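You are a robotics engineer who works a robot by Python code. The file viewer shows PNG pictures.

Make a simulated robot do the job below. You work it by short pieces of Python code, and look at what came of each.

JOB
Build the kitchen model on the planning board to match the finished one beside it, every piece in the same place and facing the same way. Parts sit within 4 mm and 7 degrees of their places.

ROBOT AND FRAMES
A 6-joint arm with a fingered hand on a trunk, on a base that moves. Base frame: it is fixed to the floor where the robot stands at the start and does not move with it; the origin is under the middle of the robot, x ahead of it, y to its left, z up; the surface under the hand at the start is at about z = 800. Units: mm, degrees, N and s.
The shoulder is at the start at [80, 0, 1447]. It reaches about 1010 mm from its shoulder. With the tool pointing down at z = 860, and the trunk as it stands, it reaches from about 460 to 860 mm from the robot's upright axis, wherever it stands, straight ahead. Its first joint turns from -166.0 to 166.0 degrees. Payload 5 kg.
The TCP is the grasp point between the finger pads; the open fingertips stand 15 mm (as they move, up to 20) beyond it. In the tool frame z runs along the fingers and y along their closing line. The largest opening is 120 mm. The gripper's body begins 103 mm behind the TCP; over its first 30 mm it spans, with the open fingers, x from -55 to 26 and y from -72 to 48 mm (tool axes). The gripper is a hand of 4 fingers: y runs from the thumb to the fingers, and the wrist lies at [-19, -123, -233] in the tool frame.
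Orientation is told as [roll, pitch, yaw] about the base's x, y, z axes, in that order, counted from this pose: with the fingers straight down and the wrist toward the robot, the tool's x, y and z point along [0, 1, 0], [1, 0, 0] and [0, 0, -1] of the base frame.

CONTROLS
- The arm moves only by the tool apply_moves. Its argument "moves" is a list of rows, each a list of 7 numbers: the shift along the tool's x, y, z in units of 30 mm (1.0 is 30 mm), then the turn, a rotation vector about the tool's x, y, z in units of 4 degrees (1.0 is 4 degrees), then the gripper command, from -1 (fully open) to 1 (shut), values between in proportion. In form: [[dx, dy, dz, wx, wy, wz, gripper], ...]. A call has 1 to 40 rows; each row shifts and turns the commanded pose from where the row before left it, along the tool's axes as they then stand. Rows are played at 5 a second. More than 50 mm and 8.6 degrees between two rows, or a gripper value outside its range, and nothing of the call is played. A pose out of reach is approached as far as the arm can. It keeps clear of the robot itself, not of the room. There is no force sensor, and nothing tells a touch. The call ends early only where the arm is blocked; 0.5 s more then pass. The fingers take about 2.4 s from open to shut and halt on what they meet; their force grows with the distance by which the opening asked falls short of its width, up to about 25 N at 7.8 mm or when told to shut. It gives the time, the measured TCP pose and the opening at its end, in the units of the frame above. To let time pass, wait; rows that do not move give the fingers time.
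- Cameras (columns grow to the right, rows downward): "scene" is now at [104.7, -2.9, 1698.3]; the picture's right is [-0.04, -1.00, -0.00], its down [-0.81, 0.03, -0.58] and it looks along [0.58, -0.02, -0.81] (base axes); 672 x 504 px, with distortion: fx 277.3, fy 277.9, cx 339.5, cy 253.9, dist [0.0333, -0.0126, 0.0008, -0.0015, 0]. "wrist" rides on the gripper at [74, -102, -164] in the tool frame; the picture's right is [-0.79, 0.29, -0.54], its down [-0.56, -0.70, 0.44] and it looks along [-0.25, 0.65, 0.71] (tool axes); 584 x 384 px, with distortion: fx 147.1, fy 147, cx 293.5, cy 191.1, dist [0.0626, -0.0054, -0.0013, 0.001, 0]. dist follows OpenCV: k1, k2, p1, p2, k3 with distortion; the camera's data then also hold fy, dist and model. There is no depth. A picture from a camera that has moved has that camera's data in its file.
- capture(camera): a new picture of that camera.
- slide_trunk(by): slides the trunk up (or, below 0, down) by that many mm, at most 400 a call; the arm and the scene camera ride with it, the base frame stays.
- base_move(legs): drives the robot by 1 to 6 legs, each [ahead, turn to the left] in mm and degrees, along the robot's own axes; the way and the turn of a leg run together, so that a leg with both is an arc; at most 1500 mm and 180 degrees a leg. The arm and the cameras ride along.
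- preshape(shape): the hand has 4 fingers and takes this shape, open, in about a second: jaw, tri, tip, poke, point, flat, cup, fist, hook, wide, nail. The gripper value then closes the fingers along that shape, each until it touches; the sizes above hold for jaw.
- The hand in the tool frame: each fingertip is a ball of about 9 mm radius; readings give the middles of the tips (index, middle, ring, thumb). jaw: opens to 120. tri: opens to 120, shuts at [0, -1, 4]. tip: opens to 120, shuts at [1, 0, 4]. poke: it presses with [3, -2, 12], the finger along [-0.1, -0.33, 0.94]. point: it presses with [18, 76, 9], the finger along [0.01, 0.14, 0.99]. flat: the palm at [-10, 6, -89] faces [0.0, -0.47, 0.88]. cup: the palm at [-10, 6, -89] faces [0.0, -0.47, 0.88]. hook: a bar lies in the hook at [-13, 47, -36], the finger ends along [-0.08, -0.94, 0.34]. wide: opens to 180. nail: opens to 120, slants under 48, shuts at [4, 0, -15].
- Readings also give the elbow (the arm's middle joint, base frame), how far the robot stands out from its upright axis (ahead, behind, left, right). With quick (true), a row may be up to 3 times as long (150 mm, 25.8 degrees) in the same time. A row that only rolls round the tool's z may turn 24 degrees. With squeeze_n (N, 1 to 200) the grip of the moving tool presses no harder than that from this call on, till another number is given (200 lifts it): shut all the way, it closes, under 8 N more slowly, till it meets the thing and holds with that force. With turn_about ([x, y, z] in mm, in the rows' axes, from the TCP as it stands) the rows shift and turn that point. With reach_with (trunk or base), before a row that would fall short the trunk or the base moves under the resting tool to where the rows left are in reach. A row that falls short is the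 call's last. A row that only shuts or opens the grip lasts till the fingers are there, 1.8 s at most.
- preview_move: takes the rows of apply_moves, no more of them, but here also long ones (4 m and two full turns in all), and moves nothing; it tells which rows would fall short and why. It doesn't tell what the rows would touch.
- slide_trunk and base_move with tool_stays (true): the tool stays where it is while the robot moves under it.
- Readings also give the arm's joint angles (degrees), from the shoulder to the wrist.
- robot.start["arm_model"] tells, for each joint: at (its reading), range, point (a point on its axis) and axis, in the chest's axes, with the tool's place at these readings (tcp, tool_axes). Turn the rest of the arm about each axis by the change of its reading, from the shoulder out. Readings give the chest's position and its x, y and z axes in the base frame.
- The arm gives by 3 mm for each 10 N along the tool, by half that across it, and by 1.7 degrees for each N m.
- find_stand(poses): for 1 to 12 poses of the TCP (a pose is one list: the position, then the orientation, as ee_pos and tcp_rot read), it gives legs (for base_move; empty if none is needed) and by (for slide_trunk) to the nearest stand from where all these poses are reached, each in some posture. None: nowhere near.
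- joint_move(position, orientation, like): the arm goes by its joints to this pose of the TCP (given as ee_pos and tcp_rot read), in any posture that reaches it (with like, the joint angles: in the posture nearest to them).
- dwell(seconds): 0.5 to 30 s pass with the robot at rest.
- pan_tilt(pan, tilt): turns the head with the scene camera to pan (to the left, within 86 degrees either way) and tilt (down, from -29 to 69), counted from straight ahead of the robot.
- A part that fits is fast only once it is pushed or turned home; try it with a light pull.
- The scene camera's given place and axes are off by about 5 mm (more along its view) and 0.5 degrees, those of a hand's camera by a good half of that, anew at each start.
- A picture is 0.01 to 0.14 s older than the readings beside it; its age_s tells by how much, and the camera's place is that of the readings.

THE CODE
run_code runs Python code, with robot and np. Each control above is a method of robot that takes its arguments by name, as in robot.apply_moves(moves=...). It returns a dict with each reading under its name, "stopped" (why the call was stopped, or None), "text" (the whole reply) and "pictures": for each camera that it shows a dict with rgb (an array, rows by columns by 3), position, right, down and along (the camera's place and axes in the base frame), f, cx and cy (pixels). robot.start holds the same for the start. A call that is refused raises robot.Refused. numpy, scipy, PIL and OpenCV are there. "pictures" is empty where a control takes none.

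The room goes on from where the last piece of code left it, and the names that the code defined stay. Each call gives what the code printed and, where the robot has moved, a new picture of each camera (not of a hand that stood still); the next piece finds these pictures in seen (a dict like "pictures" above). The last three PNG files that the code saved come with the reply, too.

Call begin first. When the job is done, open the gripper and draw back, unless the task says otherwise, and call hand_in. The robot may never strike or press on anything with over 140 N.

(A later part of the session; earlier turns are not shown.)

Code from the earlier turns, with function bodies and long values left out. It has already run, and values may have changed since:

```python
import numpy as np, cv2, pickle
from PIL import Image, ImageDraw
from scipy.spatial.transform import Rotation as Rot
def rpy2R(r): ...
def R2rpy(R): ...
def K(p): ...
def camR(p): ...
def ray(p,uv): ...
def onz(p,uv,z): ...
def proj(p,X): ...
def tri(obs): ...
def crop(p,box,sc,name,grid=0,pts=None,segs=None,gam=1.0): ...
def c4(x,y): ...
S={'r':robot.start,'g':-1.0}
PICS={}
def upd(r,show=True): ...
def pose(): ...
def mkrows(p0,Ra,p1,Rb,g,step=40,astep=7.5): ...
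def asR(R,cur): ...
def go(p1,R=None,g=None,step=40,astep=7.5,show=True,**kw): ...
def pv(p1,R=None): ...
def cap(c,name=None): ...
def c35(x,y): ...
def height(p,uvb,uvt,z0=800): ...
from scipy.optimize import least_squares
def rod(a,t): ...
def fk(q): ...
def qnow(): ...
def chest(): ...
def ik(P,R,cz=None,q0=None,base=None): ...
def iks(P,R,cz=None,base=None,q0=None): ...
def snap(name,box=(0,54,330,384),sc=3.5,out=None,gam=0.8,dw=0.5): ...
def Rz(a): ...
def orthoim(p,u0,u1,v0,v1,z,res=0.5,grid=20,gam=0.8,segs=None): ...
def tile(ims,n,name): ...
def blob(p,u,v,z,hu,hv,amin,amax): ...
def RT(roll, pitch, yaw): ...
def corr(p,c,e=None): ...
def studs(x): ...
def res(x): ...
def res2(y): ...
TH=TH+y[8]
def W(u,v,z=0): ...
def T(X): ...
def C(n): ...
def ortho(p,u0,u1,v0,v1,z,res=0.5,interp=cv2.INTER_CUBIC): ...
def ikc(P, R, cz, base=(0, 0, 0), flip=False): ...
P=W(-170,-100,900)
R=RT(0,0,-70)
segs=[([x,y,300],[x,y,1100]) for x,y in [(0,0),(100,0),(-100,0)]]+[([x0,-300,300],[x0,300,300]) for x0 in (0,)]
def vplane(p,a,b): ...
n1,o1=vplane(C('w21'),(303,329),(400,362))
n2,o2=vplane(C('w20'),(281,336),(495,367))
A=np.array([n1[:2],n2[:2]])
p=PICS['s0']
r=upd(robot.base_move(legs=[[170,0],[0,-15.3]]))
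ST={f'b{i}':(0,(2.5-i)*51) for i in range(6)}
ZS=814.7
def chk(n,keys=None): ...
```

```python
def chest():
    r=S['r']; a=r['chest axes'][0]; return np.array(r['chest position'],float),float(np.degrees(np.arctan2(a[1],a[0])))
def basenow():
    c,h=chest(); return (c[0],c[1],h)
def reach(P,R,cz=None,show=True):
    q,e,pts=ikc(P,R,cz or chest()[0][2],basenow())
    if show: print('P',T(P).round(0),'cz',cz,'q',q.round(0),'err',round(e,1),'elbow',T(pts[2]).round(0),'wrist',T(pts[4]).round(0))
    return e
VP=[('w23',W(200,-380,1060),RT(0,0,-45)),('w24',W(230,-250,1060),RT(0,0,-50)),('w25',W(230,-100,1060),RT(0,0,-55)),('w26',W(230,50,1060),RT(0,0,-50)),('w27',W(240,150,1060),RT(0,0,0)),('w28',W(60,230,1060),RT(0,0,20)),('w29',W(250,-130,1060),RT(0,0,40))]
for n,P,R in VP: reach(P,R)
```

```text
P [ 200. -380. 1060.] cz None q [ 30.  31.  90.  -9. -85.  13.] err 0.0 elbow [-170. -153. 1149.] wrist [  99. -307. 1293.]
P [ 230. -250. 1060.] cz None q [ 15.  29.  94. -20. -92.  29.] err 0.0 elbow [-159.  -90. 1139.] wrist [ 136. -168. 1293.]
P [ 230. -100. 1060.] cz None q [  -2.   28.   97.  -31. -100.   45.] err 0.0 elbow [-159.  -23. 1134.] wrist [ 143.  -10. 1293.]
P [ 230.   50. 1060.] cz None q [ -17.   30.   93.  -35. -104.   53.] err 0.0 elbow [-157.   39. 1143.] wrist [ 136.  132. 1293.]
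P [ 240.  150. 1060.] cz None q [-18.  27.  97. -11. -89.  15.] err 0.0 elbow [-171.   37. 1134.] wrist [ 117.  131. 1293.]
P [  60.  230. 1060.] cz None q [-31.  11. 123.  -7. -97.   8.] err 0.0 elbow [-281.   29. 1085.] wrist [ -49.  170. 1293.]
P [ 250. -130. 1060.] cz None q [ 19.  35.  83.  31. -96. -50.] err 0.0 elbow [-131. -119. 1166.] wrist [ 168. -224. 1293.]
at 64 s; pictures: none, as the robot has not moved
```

```python
VP[-1]=('w29',W(225,-130,1060),RT(0,0,40))
ims=[]
for n,P,R in [VP[i] for i in (0,1,2,3,4,5)]:
    go(P,R,show=False); snap(n,dw=0.8); print(n,T(S['r']['ee_pos']).round(1),S['r']['tcp_rot'],S['r']['stopped'])
    ims.append(crop(PICS[n],(0,54,330,384),2.5,None,grid=50,gam=0.7))
go(W(150,50,1070),RT(0,0,20),show=False)
n,P,R=VP[-1]; go(P,R); snap(n,dw=0.8); ims.append(crop(PICS[n],(0,54,330,384),2.5,None,grid=50,gam=0.7))
tile(ims[:4],2,'a.png'); tile(ims[4:],2,'b.png')
```

```text
w23 [ 199.  -381.5 1061.1] [0.0, -0.1, -60.3] None
w24 [ 230.3 -249.7 1059. ] [0.1, -0.1, -65.1] None
w25 [ 231.4  -98.5 1060. ] [-0.2, 0.0, -70.5] None
w26 [ 230.1   50.9 1059.1] [0.3, 0.1, -65.5] None
w27 [ 236.9  148.6 1060.8] [-0.1, 0.2, -14.9] None
w28 [  62.2  230.8 1060. ] [-0.4, 0.2, 4.4] None
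t 82.7 pos [808.3, -276.4, 1060.5] rot [-0.1, 0.0, 24.5] gap 119.9 J [20.1, 32.0, 0.0, 88.9, 31.6, -98.6, -48.7] elb [452.3, -164.2, 1152.0] chestz 1476.4
at 84 s; pictures: scene, wrist, a.png, b.png
```

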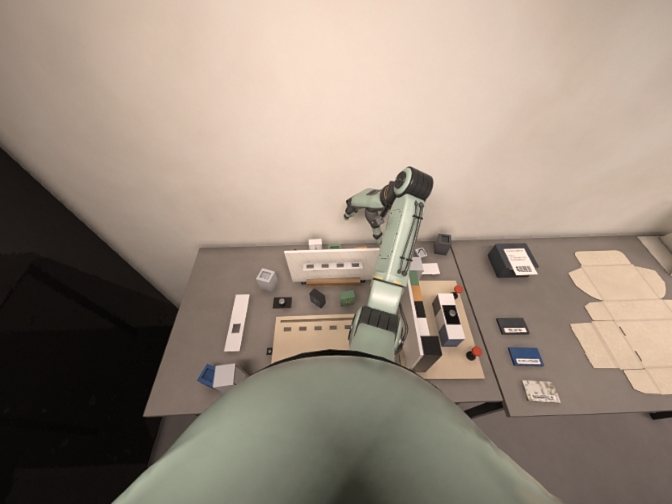

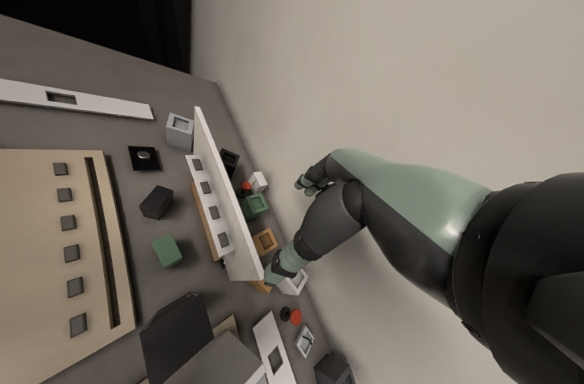

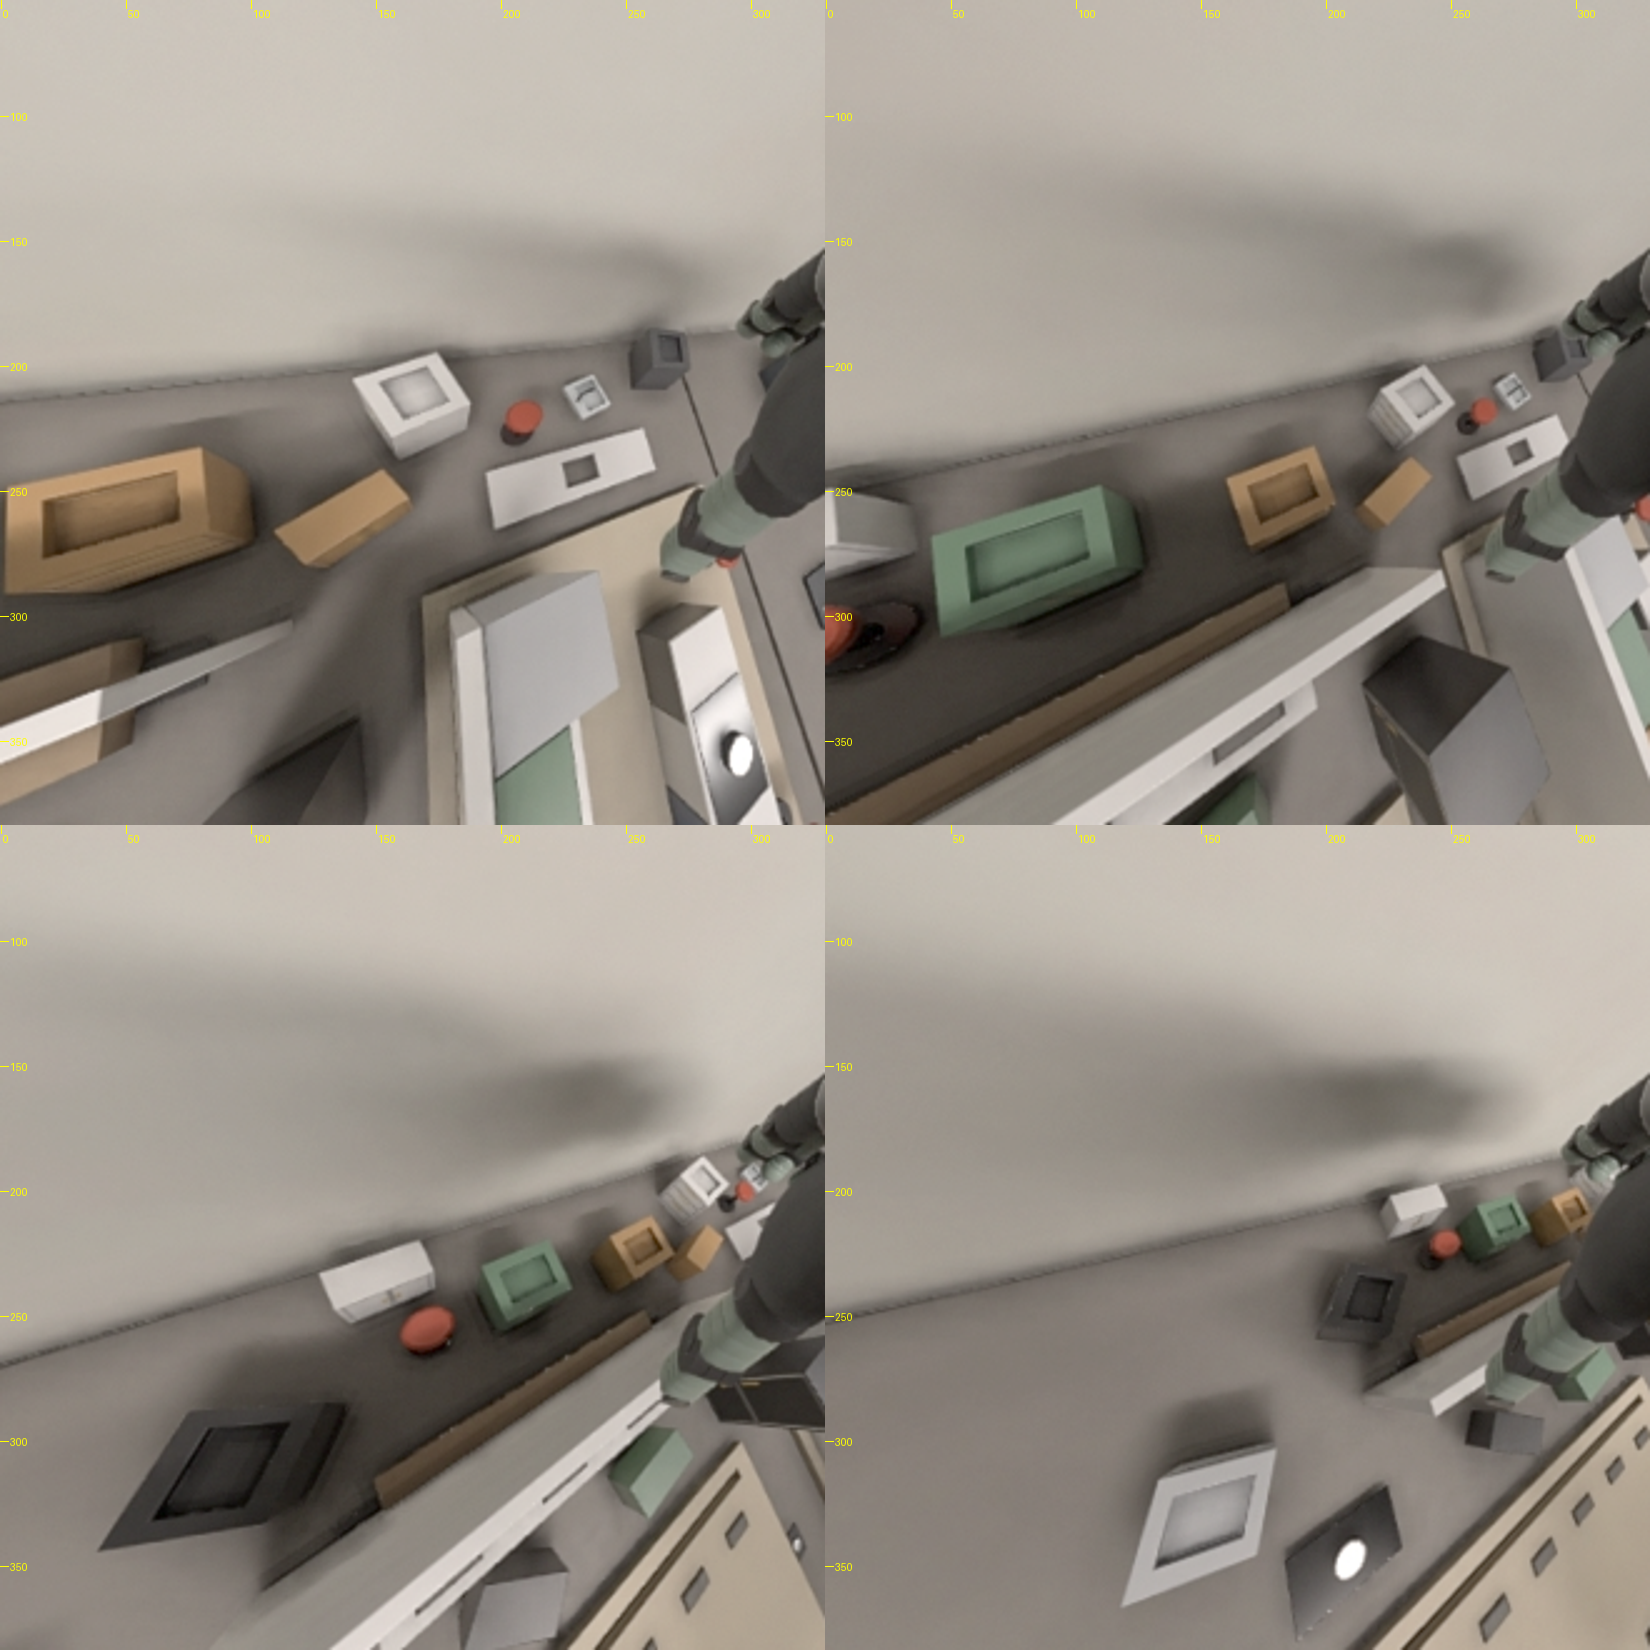

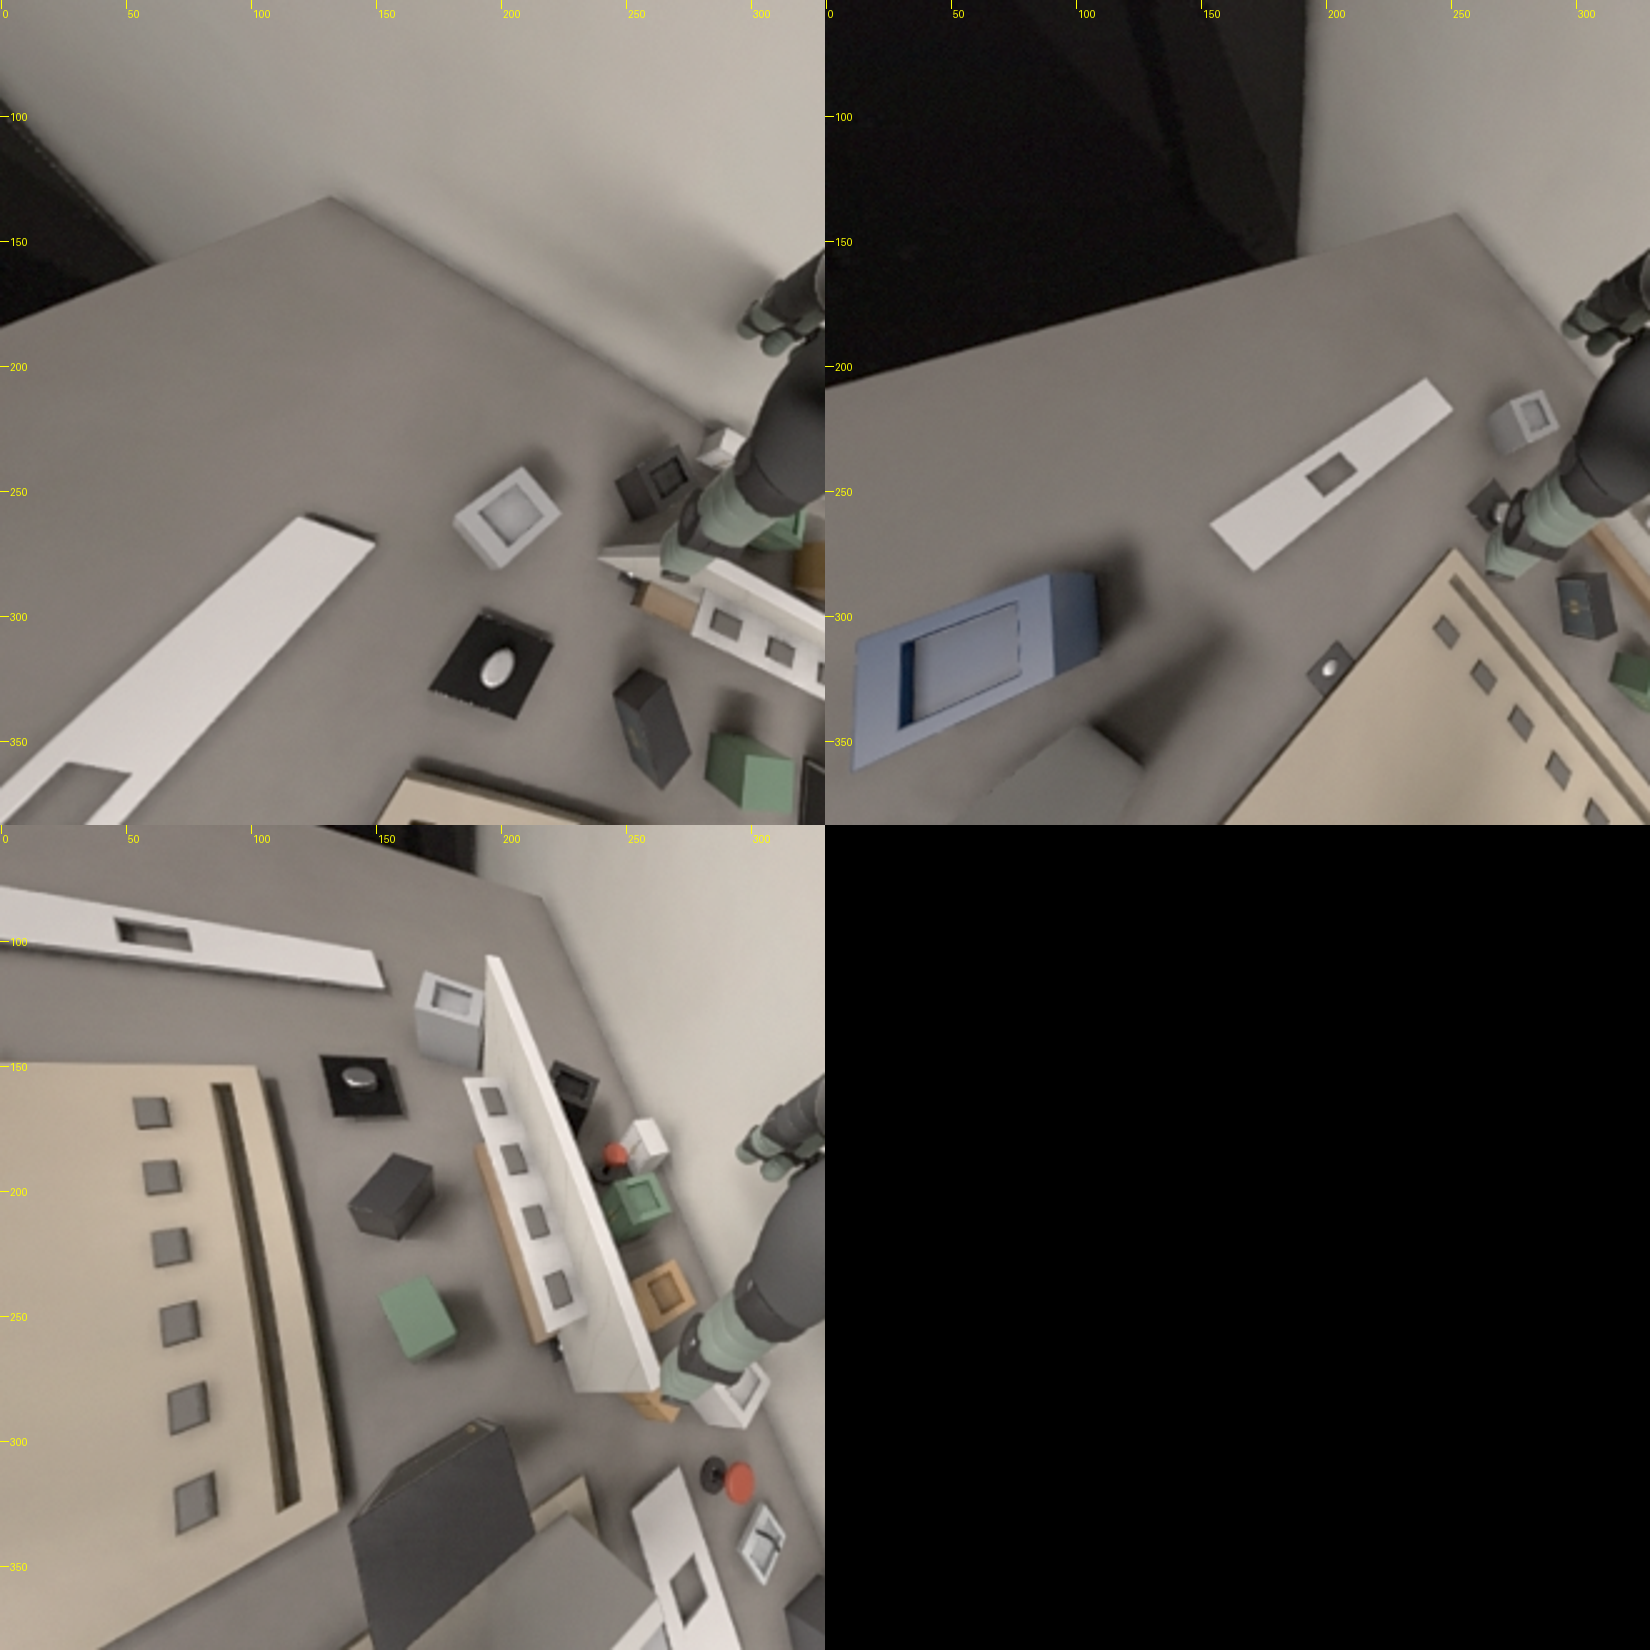

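```python
ims=[orthoim(C(n),150,370,-540,280,866,0.9,grid=50,gam=0.6) for n in ['w4','w23','w24','w25','w26','w27','w5','w6']]
tile(ims,2,'a.png')
ims=[orthoim(C(n),-250,260,-260,420,z,0.8,grid=50,gam=0.6) for n,z in [('w28',866),('w29',850),('w22',850),('w18',866)]]
tile(ims,2,'b.png')
```

```text
at 84 s; pictures: a.png, b.png
```

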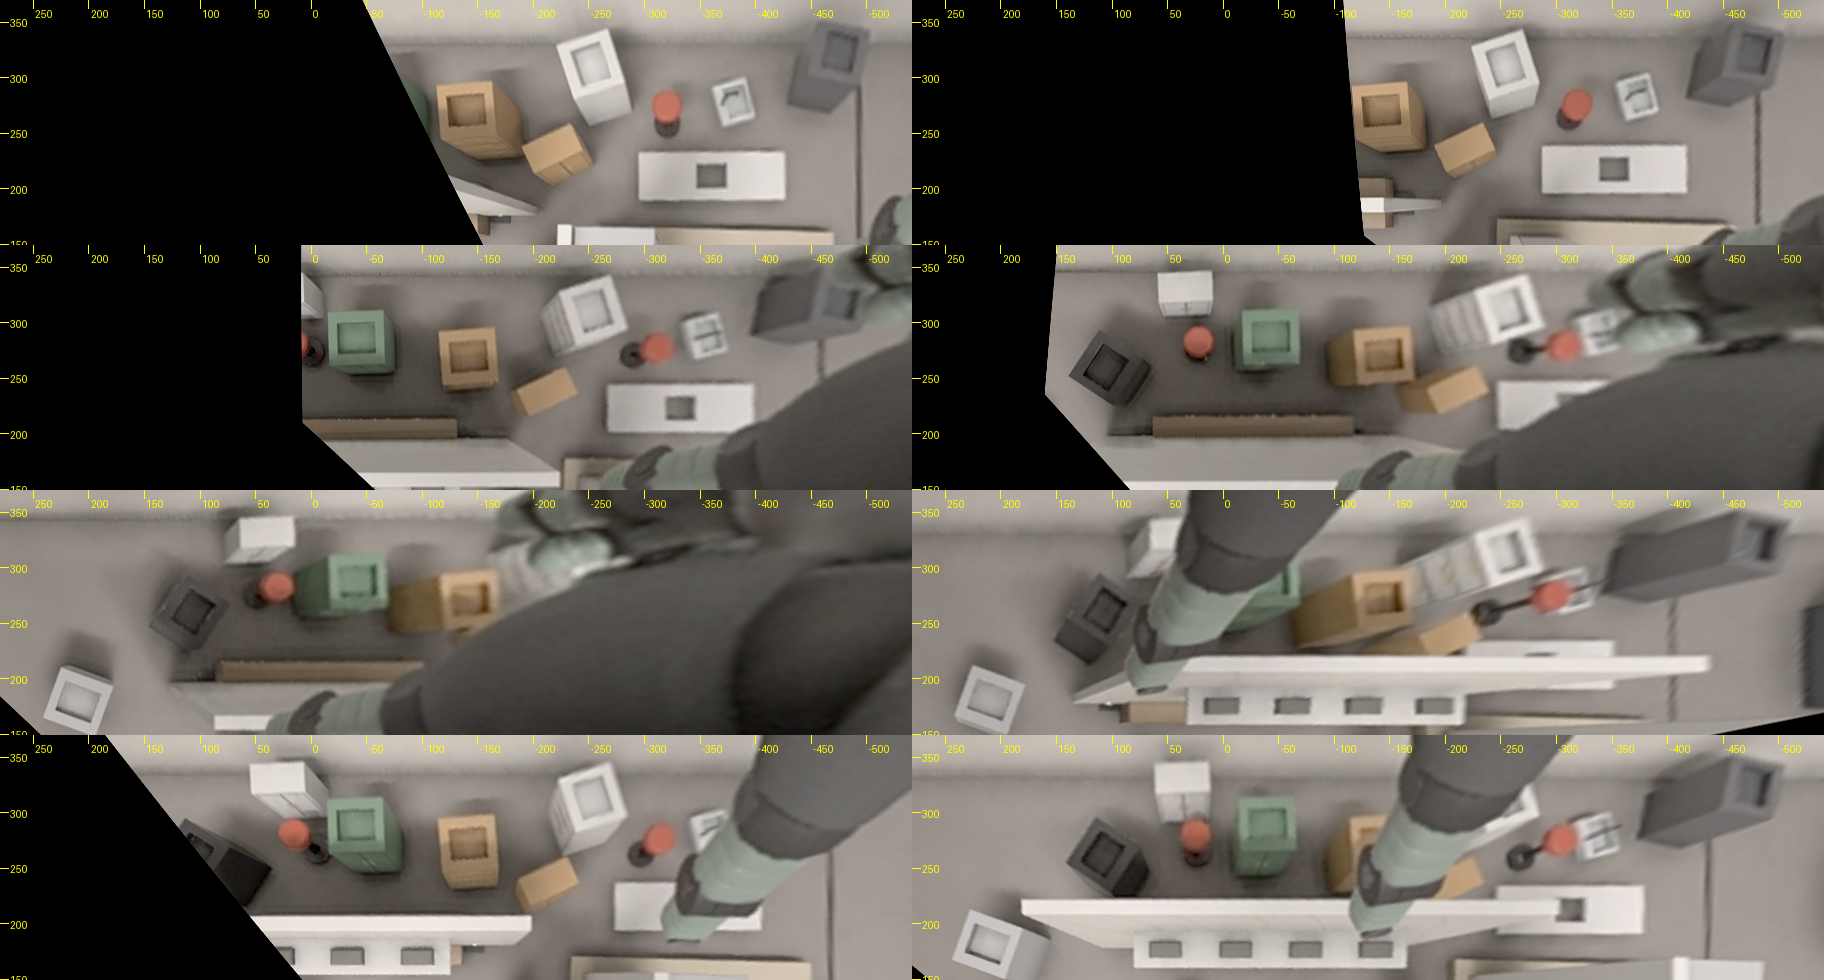

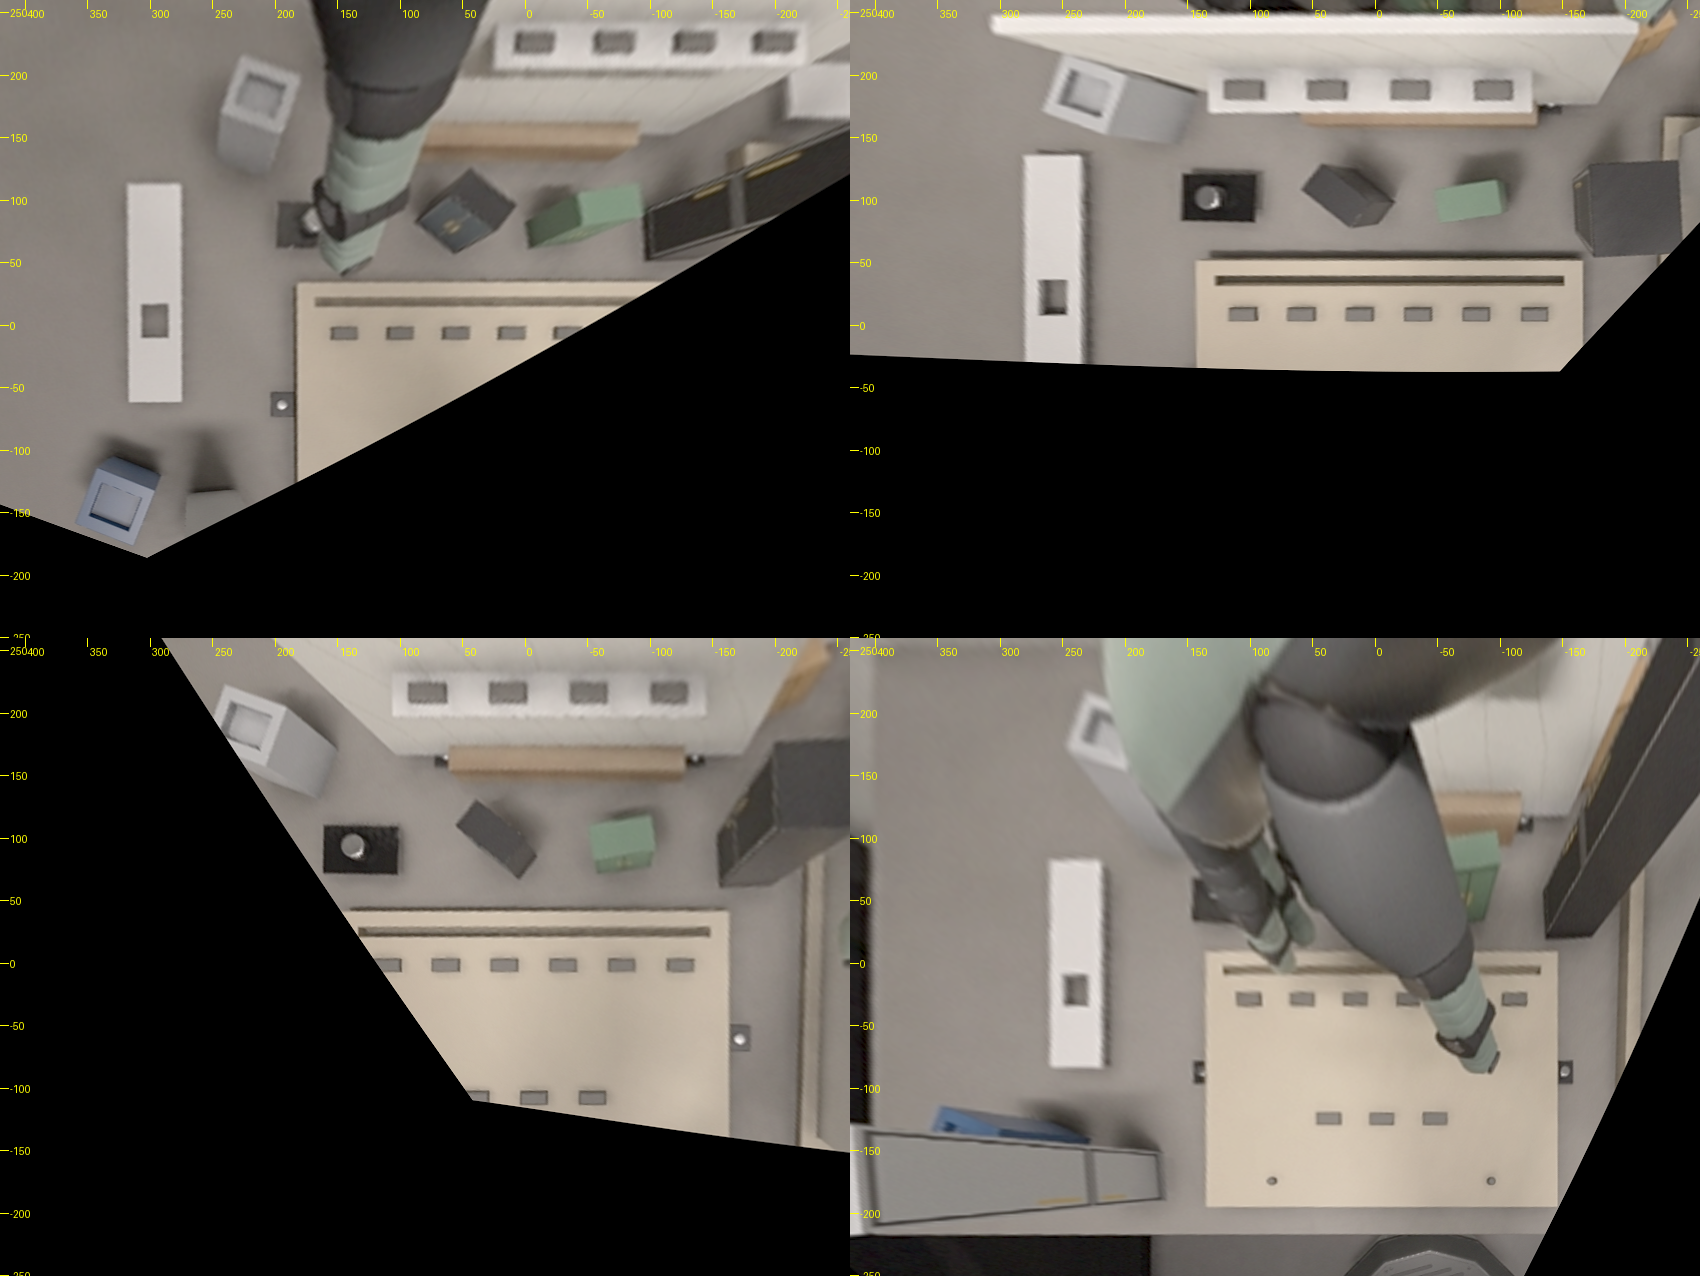

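```python
lib6=r'''
# an object: pose u,v,z,yaw(,rx,ry); d along local x (to its back), w along local y, h up
OBJ={}
def oR(o): return Rz(TH+o['yaw'])@Rot.from_rotvec(np.radians([o.get('rx',0),o.get('ry',0),0])).as_matrix()
def oP(o): return W(o['u'],o['v'],o['z'])
def boxes(o):
    B=[(np.array([-o['d']/2,-o['w']/2,0]),np.array([o['d']/2,o['w']/2,o['h']]))]
    if 'shelf' in o: B.append((np.array([-o['d']/2-o['sd'],-o['sw']/2,o['shelf']-o['st']]),np.array([-o['d']/2,o['sw']/2,o['shelf']])))
    return B
def ledges(o):
    E=[]
    for lo,hi in boxes(o):
        for ax in range(3):
            a,b=[(1,2),(0,2),(0,1)][ax]
            for sa in (0,1):
                for sb in (0,1):
                    p=np.zeros(3);q=np.zeros(3);p[ax]=lo[ax];q[ax]=hi[ax]
                    p[a]=q[a]=(lo,hi)[sa][a];p[b]=q[b]=(lo,hi)[sb][b]
                    E.append((p,q))
    if o.get('hole'):
        hx=o['hole']/2;hy=o.get('holew',o['hole'])/2;c=np.array([o.get('hx',0),o.get('hy',0),o['h']])
        Q=[c+[hx,hy,0],c+[hx,-hy,0],c+[-hx,-hy,0],c+[-hx,hy,0]]
        E+=[(Q[i],Q[(i+1)%4]) for i in range(4)]
    return E
def wedges(o):
    R=oR(o);P=oP(o); return [(R@a+P,R@b+P) for a,b in ledges(o)]
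def occluded(cam,X,objs,eps=0.3):
    occ=np.zeros(len(X),bool)
    for o,e in objs:
        R=oR(o);P=oP(o);c=(cam-P)@R;Y=(X-P)@R;D=Y-c;D[np.abs(D)<1e-9]=1e-9
        for lo,hi in boxes(o):
            t1=(lo+e-c)/D;t2=(hi-e-c)/D
            tn=np.minimum(t1,t2).max(1);tf=np.maximum(t1,t2).min(1)
            occ|=(tn<tf)&(tn<1-1e-4)&(tf>0)
    return occ
HM_OPEN=np.array([(260,290),(260,268),(270,243),(290,228),(303,198),(291,188),(294,174),(330,147),(350,143),(430,163),(495,183),(584,165),(584,384),(490,384),(380,250),(360,230),(300,280),(280,292)])
def handmask(p):
    m=np.zeros(p['rgb'].shape[:2],np.uint8)
    if 'mask' in p:
        for poly in p['mask']: cv2.fillPoly(m,[np.array(poly,np.int32)],1)
    elif p['f']<200: cv2.fillPoly(m,[HM_OPEN.astype(np.int32)],1)
    return m
def samples(o,p,others,n=9,skip=()):
    E=wedges(o);ts=np.linspace(.12,.88,n);idx=[(i,t) for i in range(len(E)) if i not in skip for t in ts]
    X=np.array([E[i][0]*(1-t)+E[i][1]*t for i,t in idx]);cam=np.array(p['position'])
    ok=~occluded(cam,X,[(o,0.05)]+[(q,-1.5 if np.linalg.norm(oP(q)-oP(o))>56 else 0.1) for q in others])
    Xc=(X-cam)@camR(p).T; ok&=(Xc[:,2]>20)&(np.hypot(Xc[:,0],Xc[:,1])<2.3*Xc[:,2])
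    uv=proj(p,X);H,Wd=p['rgb'].shape[:2]
    ok&=(uv[:,0]>5)&(uv[:,0]<Wd-6)&(uv[:,1]>5)&(uv[:,1]<H-6)
    m=handmask(p);ii=np.where(ok)[0];ok[ii]&=m[uv[ii,1].astype(int),uv[ii,0].astype(int)]==0
    return [idx[i] for i in np.where(ok)[0]]
def epts(o,idx,dt=0):
    E=np.array(wedges(o));i=np.array([a for a,_ in idx]);t=np.array([b for _,b in idx])[:,None]+dt
    return E[i,0]*(1-t)+E[i,1]*t
def search(p,uv,nrm,R):
    s=np.arange(-R-.75,R+.76,.25);tg=np.c_[-nrm[:,1],nrm[:,0]];img=np.sqrt(p['rgb'].astype(np.float32)/255)*255;prof=0
    for k in (-1,0,1):
        Q=(uv[:,None]+s[None,:,None]*nrm[:,None]+k*tg[:,None]).astype(np.float32)
        prof=prof+cv2.remap(img,Q[...,0],Q[...,1],cv2.INTER_CUBIC)/3
    g=np.linalg.norm(prof[:,4:]-prof[:,:-4],axis=2);ss=s[2:-2]
    pk=(g[:,1:-1]>=g[:,:-2])&(g[:,1:-1]>=g[:,2:]);sc=np.sqrt(g[:,1:-1])*pk*np.exp(-.5*(ss[1:-1]/(R*.8))**2)
    j=sc.argmax(1)+1;r=np.arange(len(uv));a,b,c=g[r,j-1],g[r,j],g[r,j+1]
    off=ss[j]+.25*np.clip(.5*(a-c)/(a-2*b+c-1e-9),-1,1)
    return off,b*(sc.max(1)>0)
def fit(name,views,free=('u','v','yaw'),Rs=(4,2.5,1.5,1.2),skip=(),gmin=7,n=9,show=True,others=None):
    o=OBJ[name] if isinstance(name,str) else name
    if others is None: others=[q for q in OBJ.values() if q is not o]
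    V=[C(v) if isinstance(v,str) else v for v in views]
    for R in Rs:
        M=[]
        for p in V:
            idx=samples(o,p,others,n,skip)
            if len(idx)<3: continue
            uv=proj(p,epts(o,idx));tg=proj(p,epts(o,idx,.01))-uv;L=np.linalg.norm(tg,axis=1);tg/=L[:,None];nrm=np.c_[tg[:,1],-tg[:,0]]
            off,g=search(p,uv,nrm,R);k=(g>gmin)&(L*100>4)
            if k.sum()<2: continue
            M.append((p,[i for i,a in zip(idx,k) if a],(uv+off[:,None]*nrm)[k],nrm[k],np.minimum(g[k]/25,1)**.5*np.minimum(1,L[k]*100/n/1.5)**.5))
        if not M: print('no edges'); return None
        x0=np.array([o.get(f,0) for f in free],float)
        def f(x):
            q=dict(o);q.update(zip(free,x))
            return np.r_[np.concatenate([w*((proj(p,epts(q,idx))-t)*nr).sum(1) for p,idx,t,nr,w in M]),(x-x0)*0.02]
        s=least_squares(f,x0,loss='cauchy',f_scale=max(.3,R/5),x_scale=1.0,diff_step=None); o.update(zip(free,map(float,s.x)))
    if show: print(name if isinstance(name,str) else '',{k:round(o[k],1) for k in free},'n',len(s.fun),'views',len(M),'med',np.median(np.abs(s.fun)).round(2))
    return o
def vsegs(o,p,others=()):
    idx=samples(o,p,list(others),7);E=wedges(o);out=[]
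    for i in set(a for a,_ in idx):
        ts=[t for a,t in idx if a==i]; t0,t1=min(ts)-.12,max(ts)+.12
        out.append((E[i][0]*(1-t0)+E[i][1]*t0,E[i][0]*(1-t1)+E[i][1]*t1))
    return out
def zoom(view,name,size=400,marg=1.35,draw=True,gam=0.7,extra=()):
    p=C(view) if isinstance(view,str) else view;o=OBJ[name] if isinstance(name,str) else name
    uv=proj(p,np.array(wedges(o)).reshape(-1,3));c=(uv.max(0)+uv.min(0))/2;h=int(min(200,max((uv.max(0)-uv.min(0)).max()*marg/2,12)))
    box=(int(c[0])-h,int(c[1])-h,int(c[0])+h,int(c[1])+h)
    sg=vsegs(o,p) if draw else []
    for e in extra: sg+=vsegs(OBJ[e] if isinstance(e,str) else e,p)
    im=crop(p,box,size/(2*h),None,segs=sg,gam=gam)
    ImageDraw.Draw(im).text((3,3),f"{view if isinstance(view,str) else ''} {name if isinstance(name,str) else ''}",fill=(255,255,0)); return im
'''
open('lib6.py','w').write(lib6); exec(lib6)
def mk(u,v,yaw,d,w,h,z=801,**k): return dict(u=u,v=v,z=z,yaw=yaw,d=d,w=w,h=h,**k)
OBJ.update(dish=mk(181,210,160,50,50,69,hole=30),oven=mk(260,104,-35,50,50,69,hole=30),gbase=mk(286,-40,2,50,50,69,hole=30),obase=mk(272,-141,2,50,50,69,hole=30),
 wisl=mk(311,-251,-73,50,50,69,hole=30),disl=mk(320,-473,75,50,50,69,hole=30),bisl=mk(-146,327,-21,50,50,69,hole=30),
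 wcab=mk(332,36,1,28,50,50),ocab=mk(238,-216,25,28,50,50),dcab=mk(107,29,-38,28,50,50),gcab=mk(98,-76,8,28,50,50),
 fridge=mk(-180,252,95,50,50,170),tall=mk(92,-191,-88,50,50,170),
 wall=mk(194,-28,0,8,306,195,shelf=135,sd=28,sw=204,st=5),
 model=mk(0,-290,90,60,306,180,z=813))
ALLV=['w4','w5','w6','w7','w8','w9','w11','w12','w13','w14','w15','w16','w17','w18','w20','w21','w22','w23','w24','w25','w26','w27','w28','w29']
for k in ['dish','gbase','obase','wisl','oven','disl','wcab','ocab','dcab','gcab','bisl','tall','fridge']:
    fit(k,ALLV,('u','v','yaw'),Rs=(4,3)); fit(k,ALLV,('u','v','yaw','z','d','w','h'),Rs=(3,2,1.5,1.2))
```

```text
dish {'u': 180.7, 'v': 210.8, 'yaw': 160.2} n 1587 views 17 med 0.45
dish {'u': 181.5, 'v': 211.7, 'yaw': 160.5, 'z': 798.4, 'd': 47.9, 'w': 50.0, 'h': 70.6} n 1496 views 17 med 0.26
gbase {'u': 287.4, 'v': -41.1, 'yaw': 2.0} n 714 views 9 med 0.52
gbase {'u': 287.7, 'v': -41.2, 'yaw': 1.6, 'z': 800.0, 'd': 47.6, 'w': 49.6, 'h': 70.0} n 631 views 9 med 0.31
obase {'u': 270.7, 'v': -141.2, 'yaw': 4.5} n 730 views 9 med 0.35
obase {'u': 271.0, 'v': -141.0, 'yaw': 4.4, 'z': 794.8, 'd': 49.0, 'w': 50.3, 'h': 74.4} n 693 views 9 med 0.23
wisl {'u': 311.4, 'v': -252.4, 'yaw': -72.3} n 845 views 13 med 0.37
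wisl {'u': 311.8, 'v': -252.3, 'yaw': -73.0, 'z': 800.0, 'd': 48.2, 'w': 50.5, 'h': 69.4} n 808 views 13 med 0.27
oven {'u': 260.9, 'v': 106.4, 'yaw': -33.8} n 515 views 8 med 0.36
oven {'u': 261.0, 'v': 106.4, 'yaw': -33.6, 'z': 798.6, 'd': 50.1, 'w': 50.0, 'h': 71.6} n 483 views 8 med 0.26
disl {'u': 321.6, 'v': -472.0, 'yaw': 78.1} n 846 views 10 med 0.4
disl {'u': 322.1, 'v': -473.9, 'yaw': 77.6, 'z': 798.0, 'd': 48.4, 'w': 49.9, 'h': 70.6} n 814 views 10 med 0.3
wcab {'u': 336.9, 'v': 37.4, 'yaw': -1.5} n 485 views 9 med 0.66
wcab {'u': 335.3, 'v': 37.1, 'yaw': 2.5, 'z': 799.1, 'd': 27.2, 'w': 50.6, 'h': 59.3} n 440 views 9 med 0.16
ocab {'u': 240.3, 'v': -215.0, 'yaw': 25.8} n 550 views 11 med 0.5
ocab {'u': 239.5, 'v': -215.0, 'yaw': 25.0, 'z': 800.4, 'd': 27.2, 'w': 48.6, 'h': 57.0} n 535 views 12 med 0.22
dcab {'u': 104.6, 'v': 27.5, 'yaw': -39.2} n 1229 views 18 med 0.54
dcab {'u': 103.4, 'v': 27.7, 'yaw': -39.2, 'z': 798.5, 'd': 27.0, 'w': 49.1, 'h': 58.0} n 1191 views 18 med 0.22
gcab {'u': 99.1, 'v': -77.5, 'yaw': 6.9} n 1099 views 19 med 0.64
gcab {'u': 99.2, 'v': -77.4, 'yaw': 7.1, 'z': 798.5, 'd': 26.8, 'w': 51.3, 'h': 58.4} n 1000 views 19 med 0.24
bisl {'u': -145.4, 'v': 328.5, 'yaw': -22.0} n 260 views 4 med 0.44
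bisl {'u': -145.6, 'v': 328.8, 'yaw': -21.9, 'z': 798.2, 'd': 49.7, 'w': 49.9, 'h': 70.5} n 241 views 4 med 0.25
tall {'u': 94.6, 'v': -188.4, 'yaw': -88.4} n 867 views 21 med 0.82
tall {'u': 94.8, 'v': -187.1, 'yaw': -87.5, 'z': 798.2, 'd': 46.8, 'w': 47.6, 'h': 177.4} n 814 views 21 med 0.27
fridge {'u': -174.0, 'v': 252.0, 'yaw': 88.1} n 105 views 6 med 0.49
fridge {'u': -172.6, 'v': 255.9, 'yaw': 86.4, 'z': 799.7, 'd': 57.1, 'w': 49.1, 'h': 170.8} n 102 views 6 med 0.25
at 84 s; pictures: none, as the robot has not moved
```

```python
tile([zoom(v,k,330,gam=0.55) for v,k in [('w27','dish'),('w26','dish'),('w12','dish'),('w25','oven'),('w26','oven'),('w27','oven'),('w6','oven'),('w5','gbase'),('w4','obase'),('w25','wisl'),('w23','wisl'),('w4','disl'),('w2','disl'),('w1','disl'),('w5','wcab'),('w4','ocab'),('w21','gcab'),('w20','dcab'),('w28','bisl'),('w18','bisl')]],5,'a.png')
tile([zoom(v,k,330,gam=0.5,draw=False) for v,k in [('w26','dish'),('w25','oven'),('w26','oven'),('w27','oven'),('w6','oven'),('w12','oven'),('w29','oven'),('w2','disl'),('w1','disl'),('w3','disl'),('w18','bisl'),('w19','bisl'),('s2','bisl'),('w11','fridge'),('w21','tall')]],5,'b.png')
```

```text
at 84 s; pictures: a.png, b.png
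```

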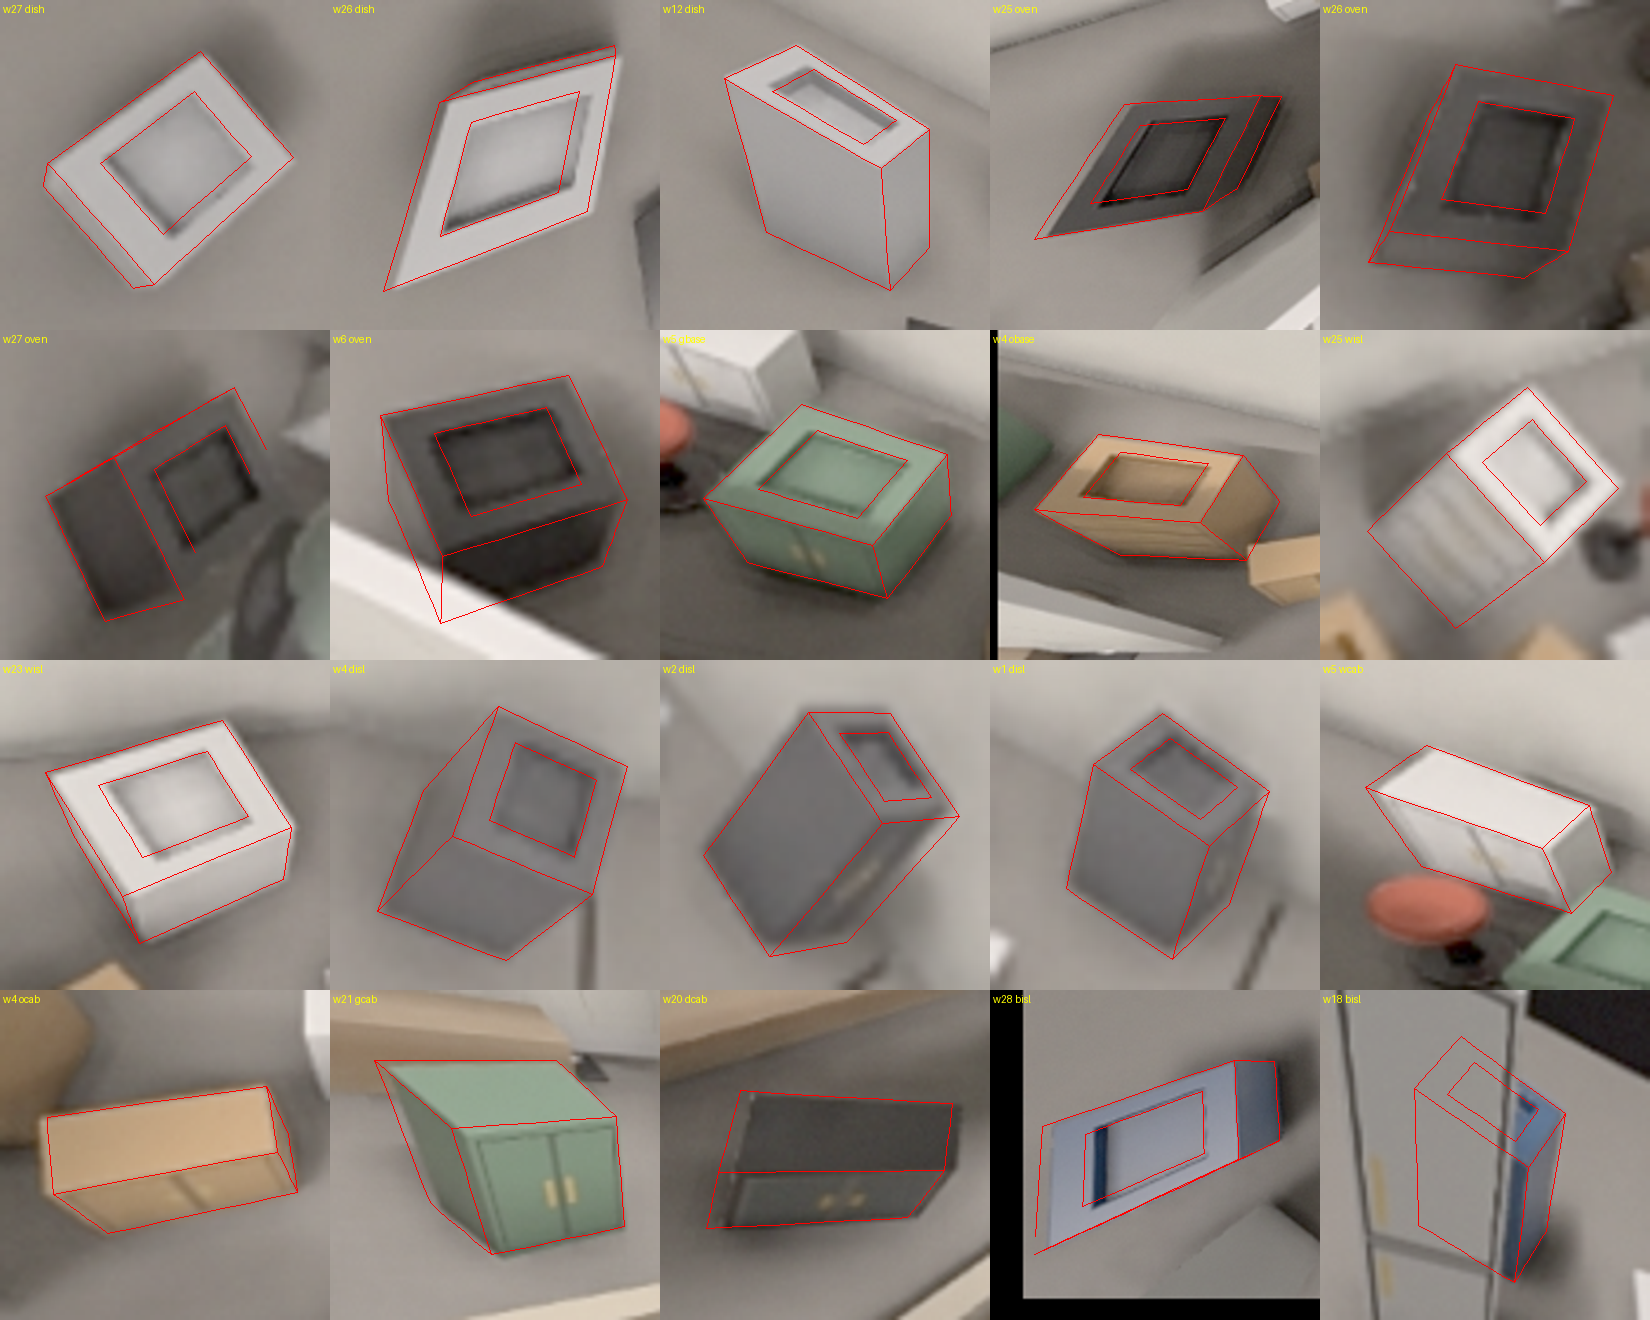

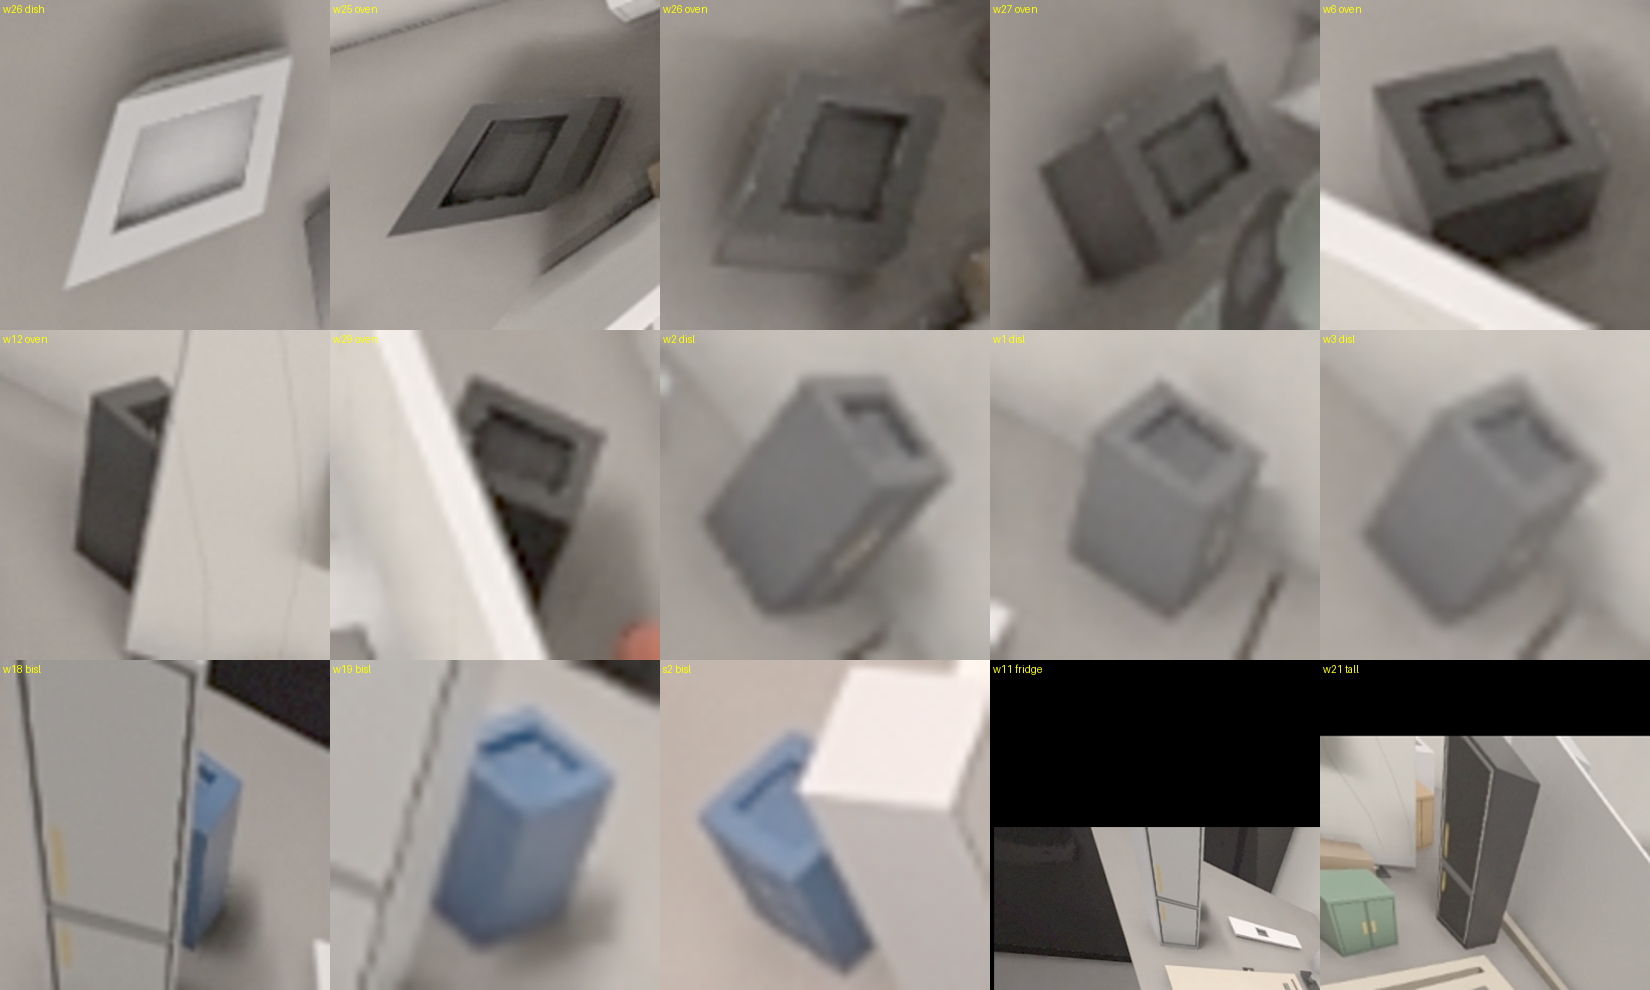

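```python
VP=[('w30',W(90,-470,960),RT(0,0,-10)),('w31',W(40,-540,940),RT(0,0,10)),('w32',W(-60,-540,960),RT(0,0,-10)),('w33',W(180,-440,930),RT(0,0,-10))]
for n,P,R in VP: reach(P,R)
go(W(150,-200,1080),RT(0,0,0),show=False); go(W(90,-470,1080),RT(0,0,-10),show=False)
ims=[]
for n,P,R in VP[:3]:
    go(P,R,show=False); snap(n,dw=0.8); print(n,T(S['r']['ee_pos']).round(1),S['r']['tcp_rot'],S['r']['stopped'])
    ims.append(crop(PICS[n],(0,0,330,384),2.5,None,grid=50,gam=0.7))
tile(ims[:2],2,'a.png'); ims[2].save('b.png')
```

```text
P [  90. -470.  960.] cz None q [ 51.  27.  79.  24. -78. -40.] err 0.0 elbow [-245. -205. 1133.] wrist [ -34. -468. 1193.]
P [  40. -540.  940.] cz None q [ 61.  39.  56.  35. -82. -72.] err 0.0 elbow [-244. -282. 1184.] wrist [ -78. -581. 1173.]
P [ -60. -540.  960.] cz None q [ 69.  25.  83.  31. -87. -54.] err 0.0 elbow [-307. -226. 1125.] wrist [-184. -538. 1193.]
P [ 180. -440.  930.] cz None q [ 43.  33.  64.  21. -67. -36.] err 0.0 elbow [-196. -206. 1157.] wrist [  56. -438. 1163.]
w30 [  90.5 -469.8  961. ] [0.1, -0.1, -25.0] None
w31 [  39.4 -539.1  937.4] [0.1, -0.1, -5.7] None
w32 [ -60.8 -541.   961.3] [0.0, -0.2, -25.3] None
at 94 s; pictures: scene, wrist, a.png, b.png
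```

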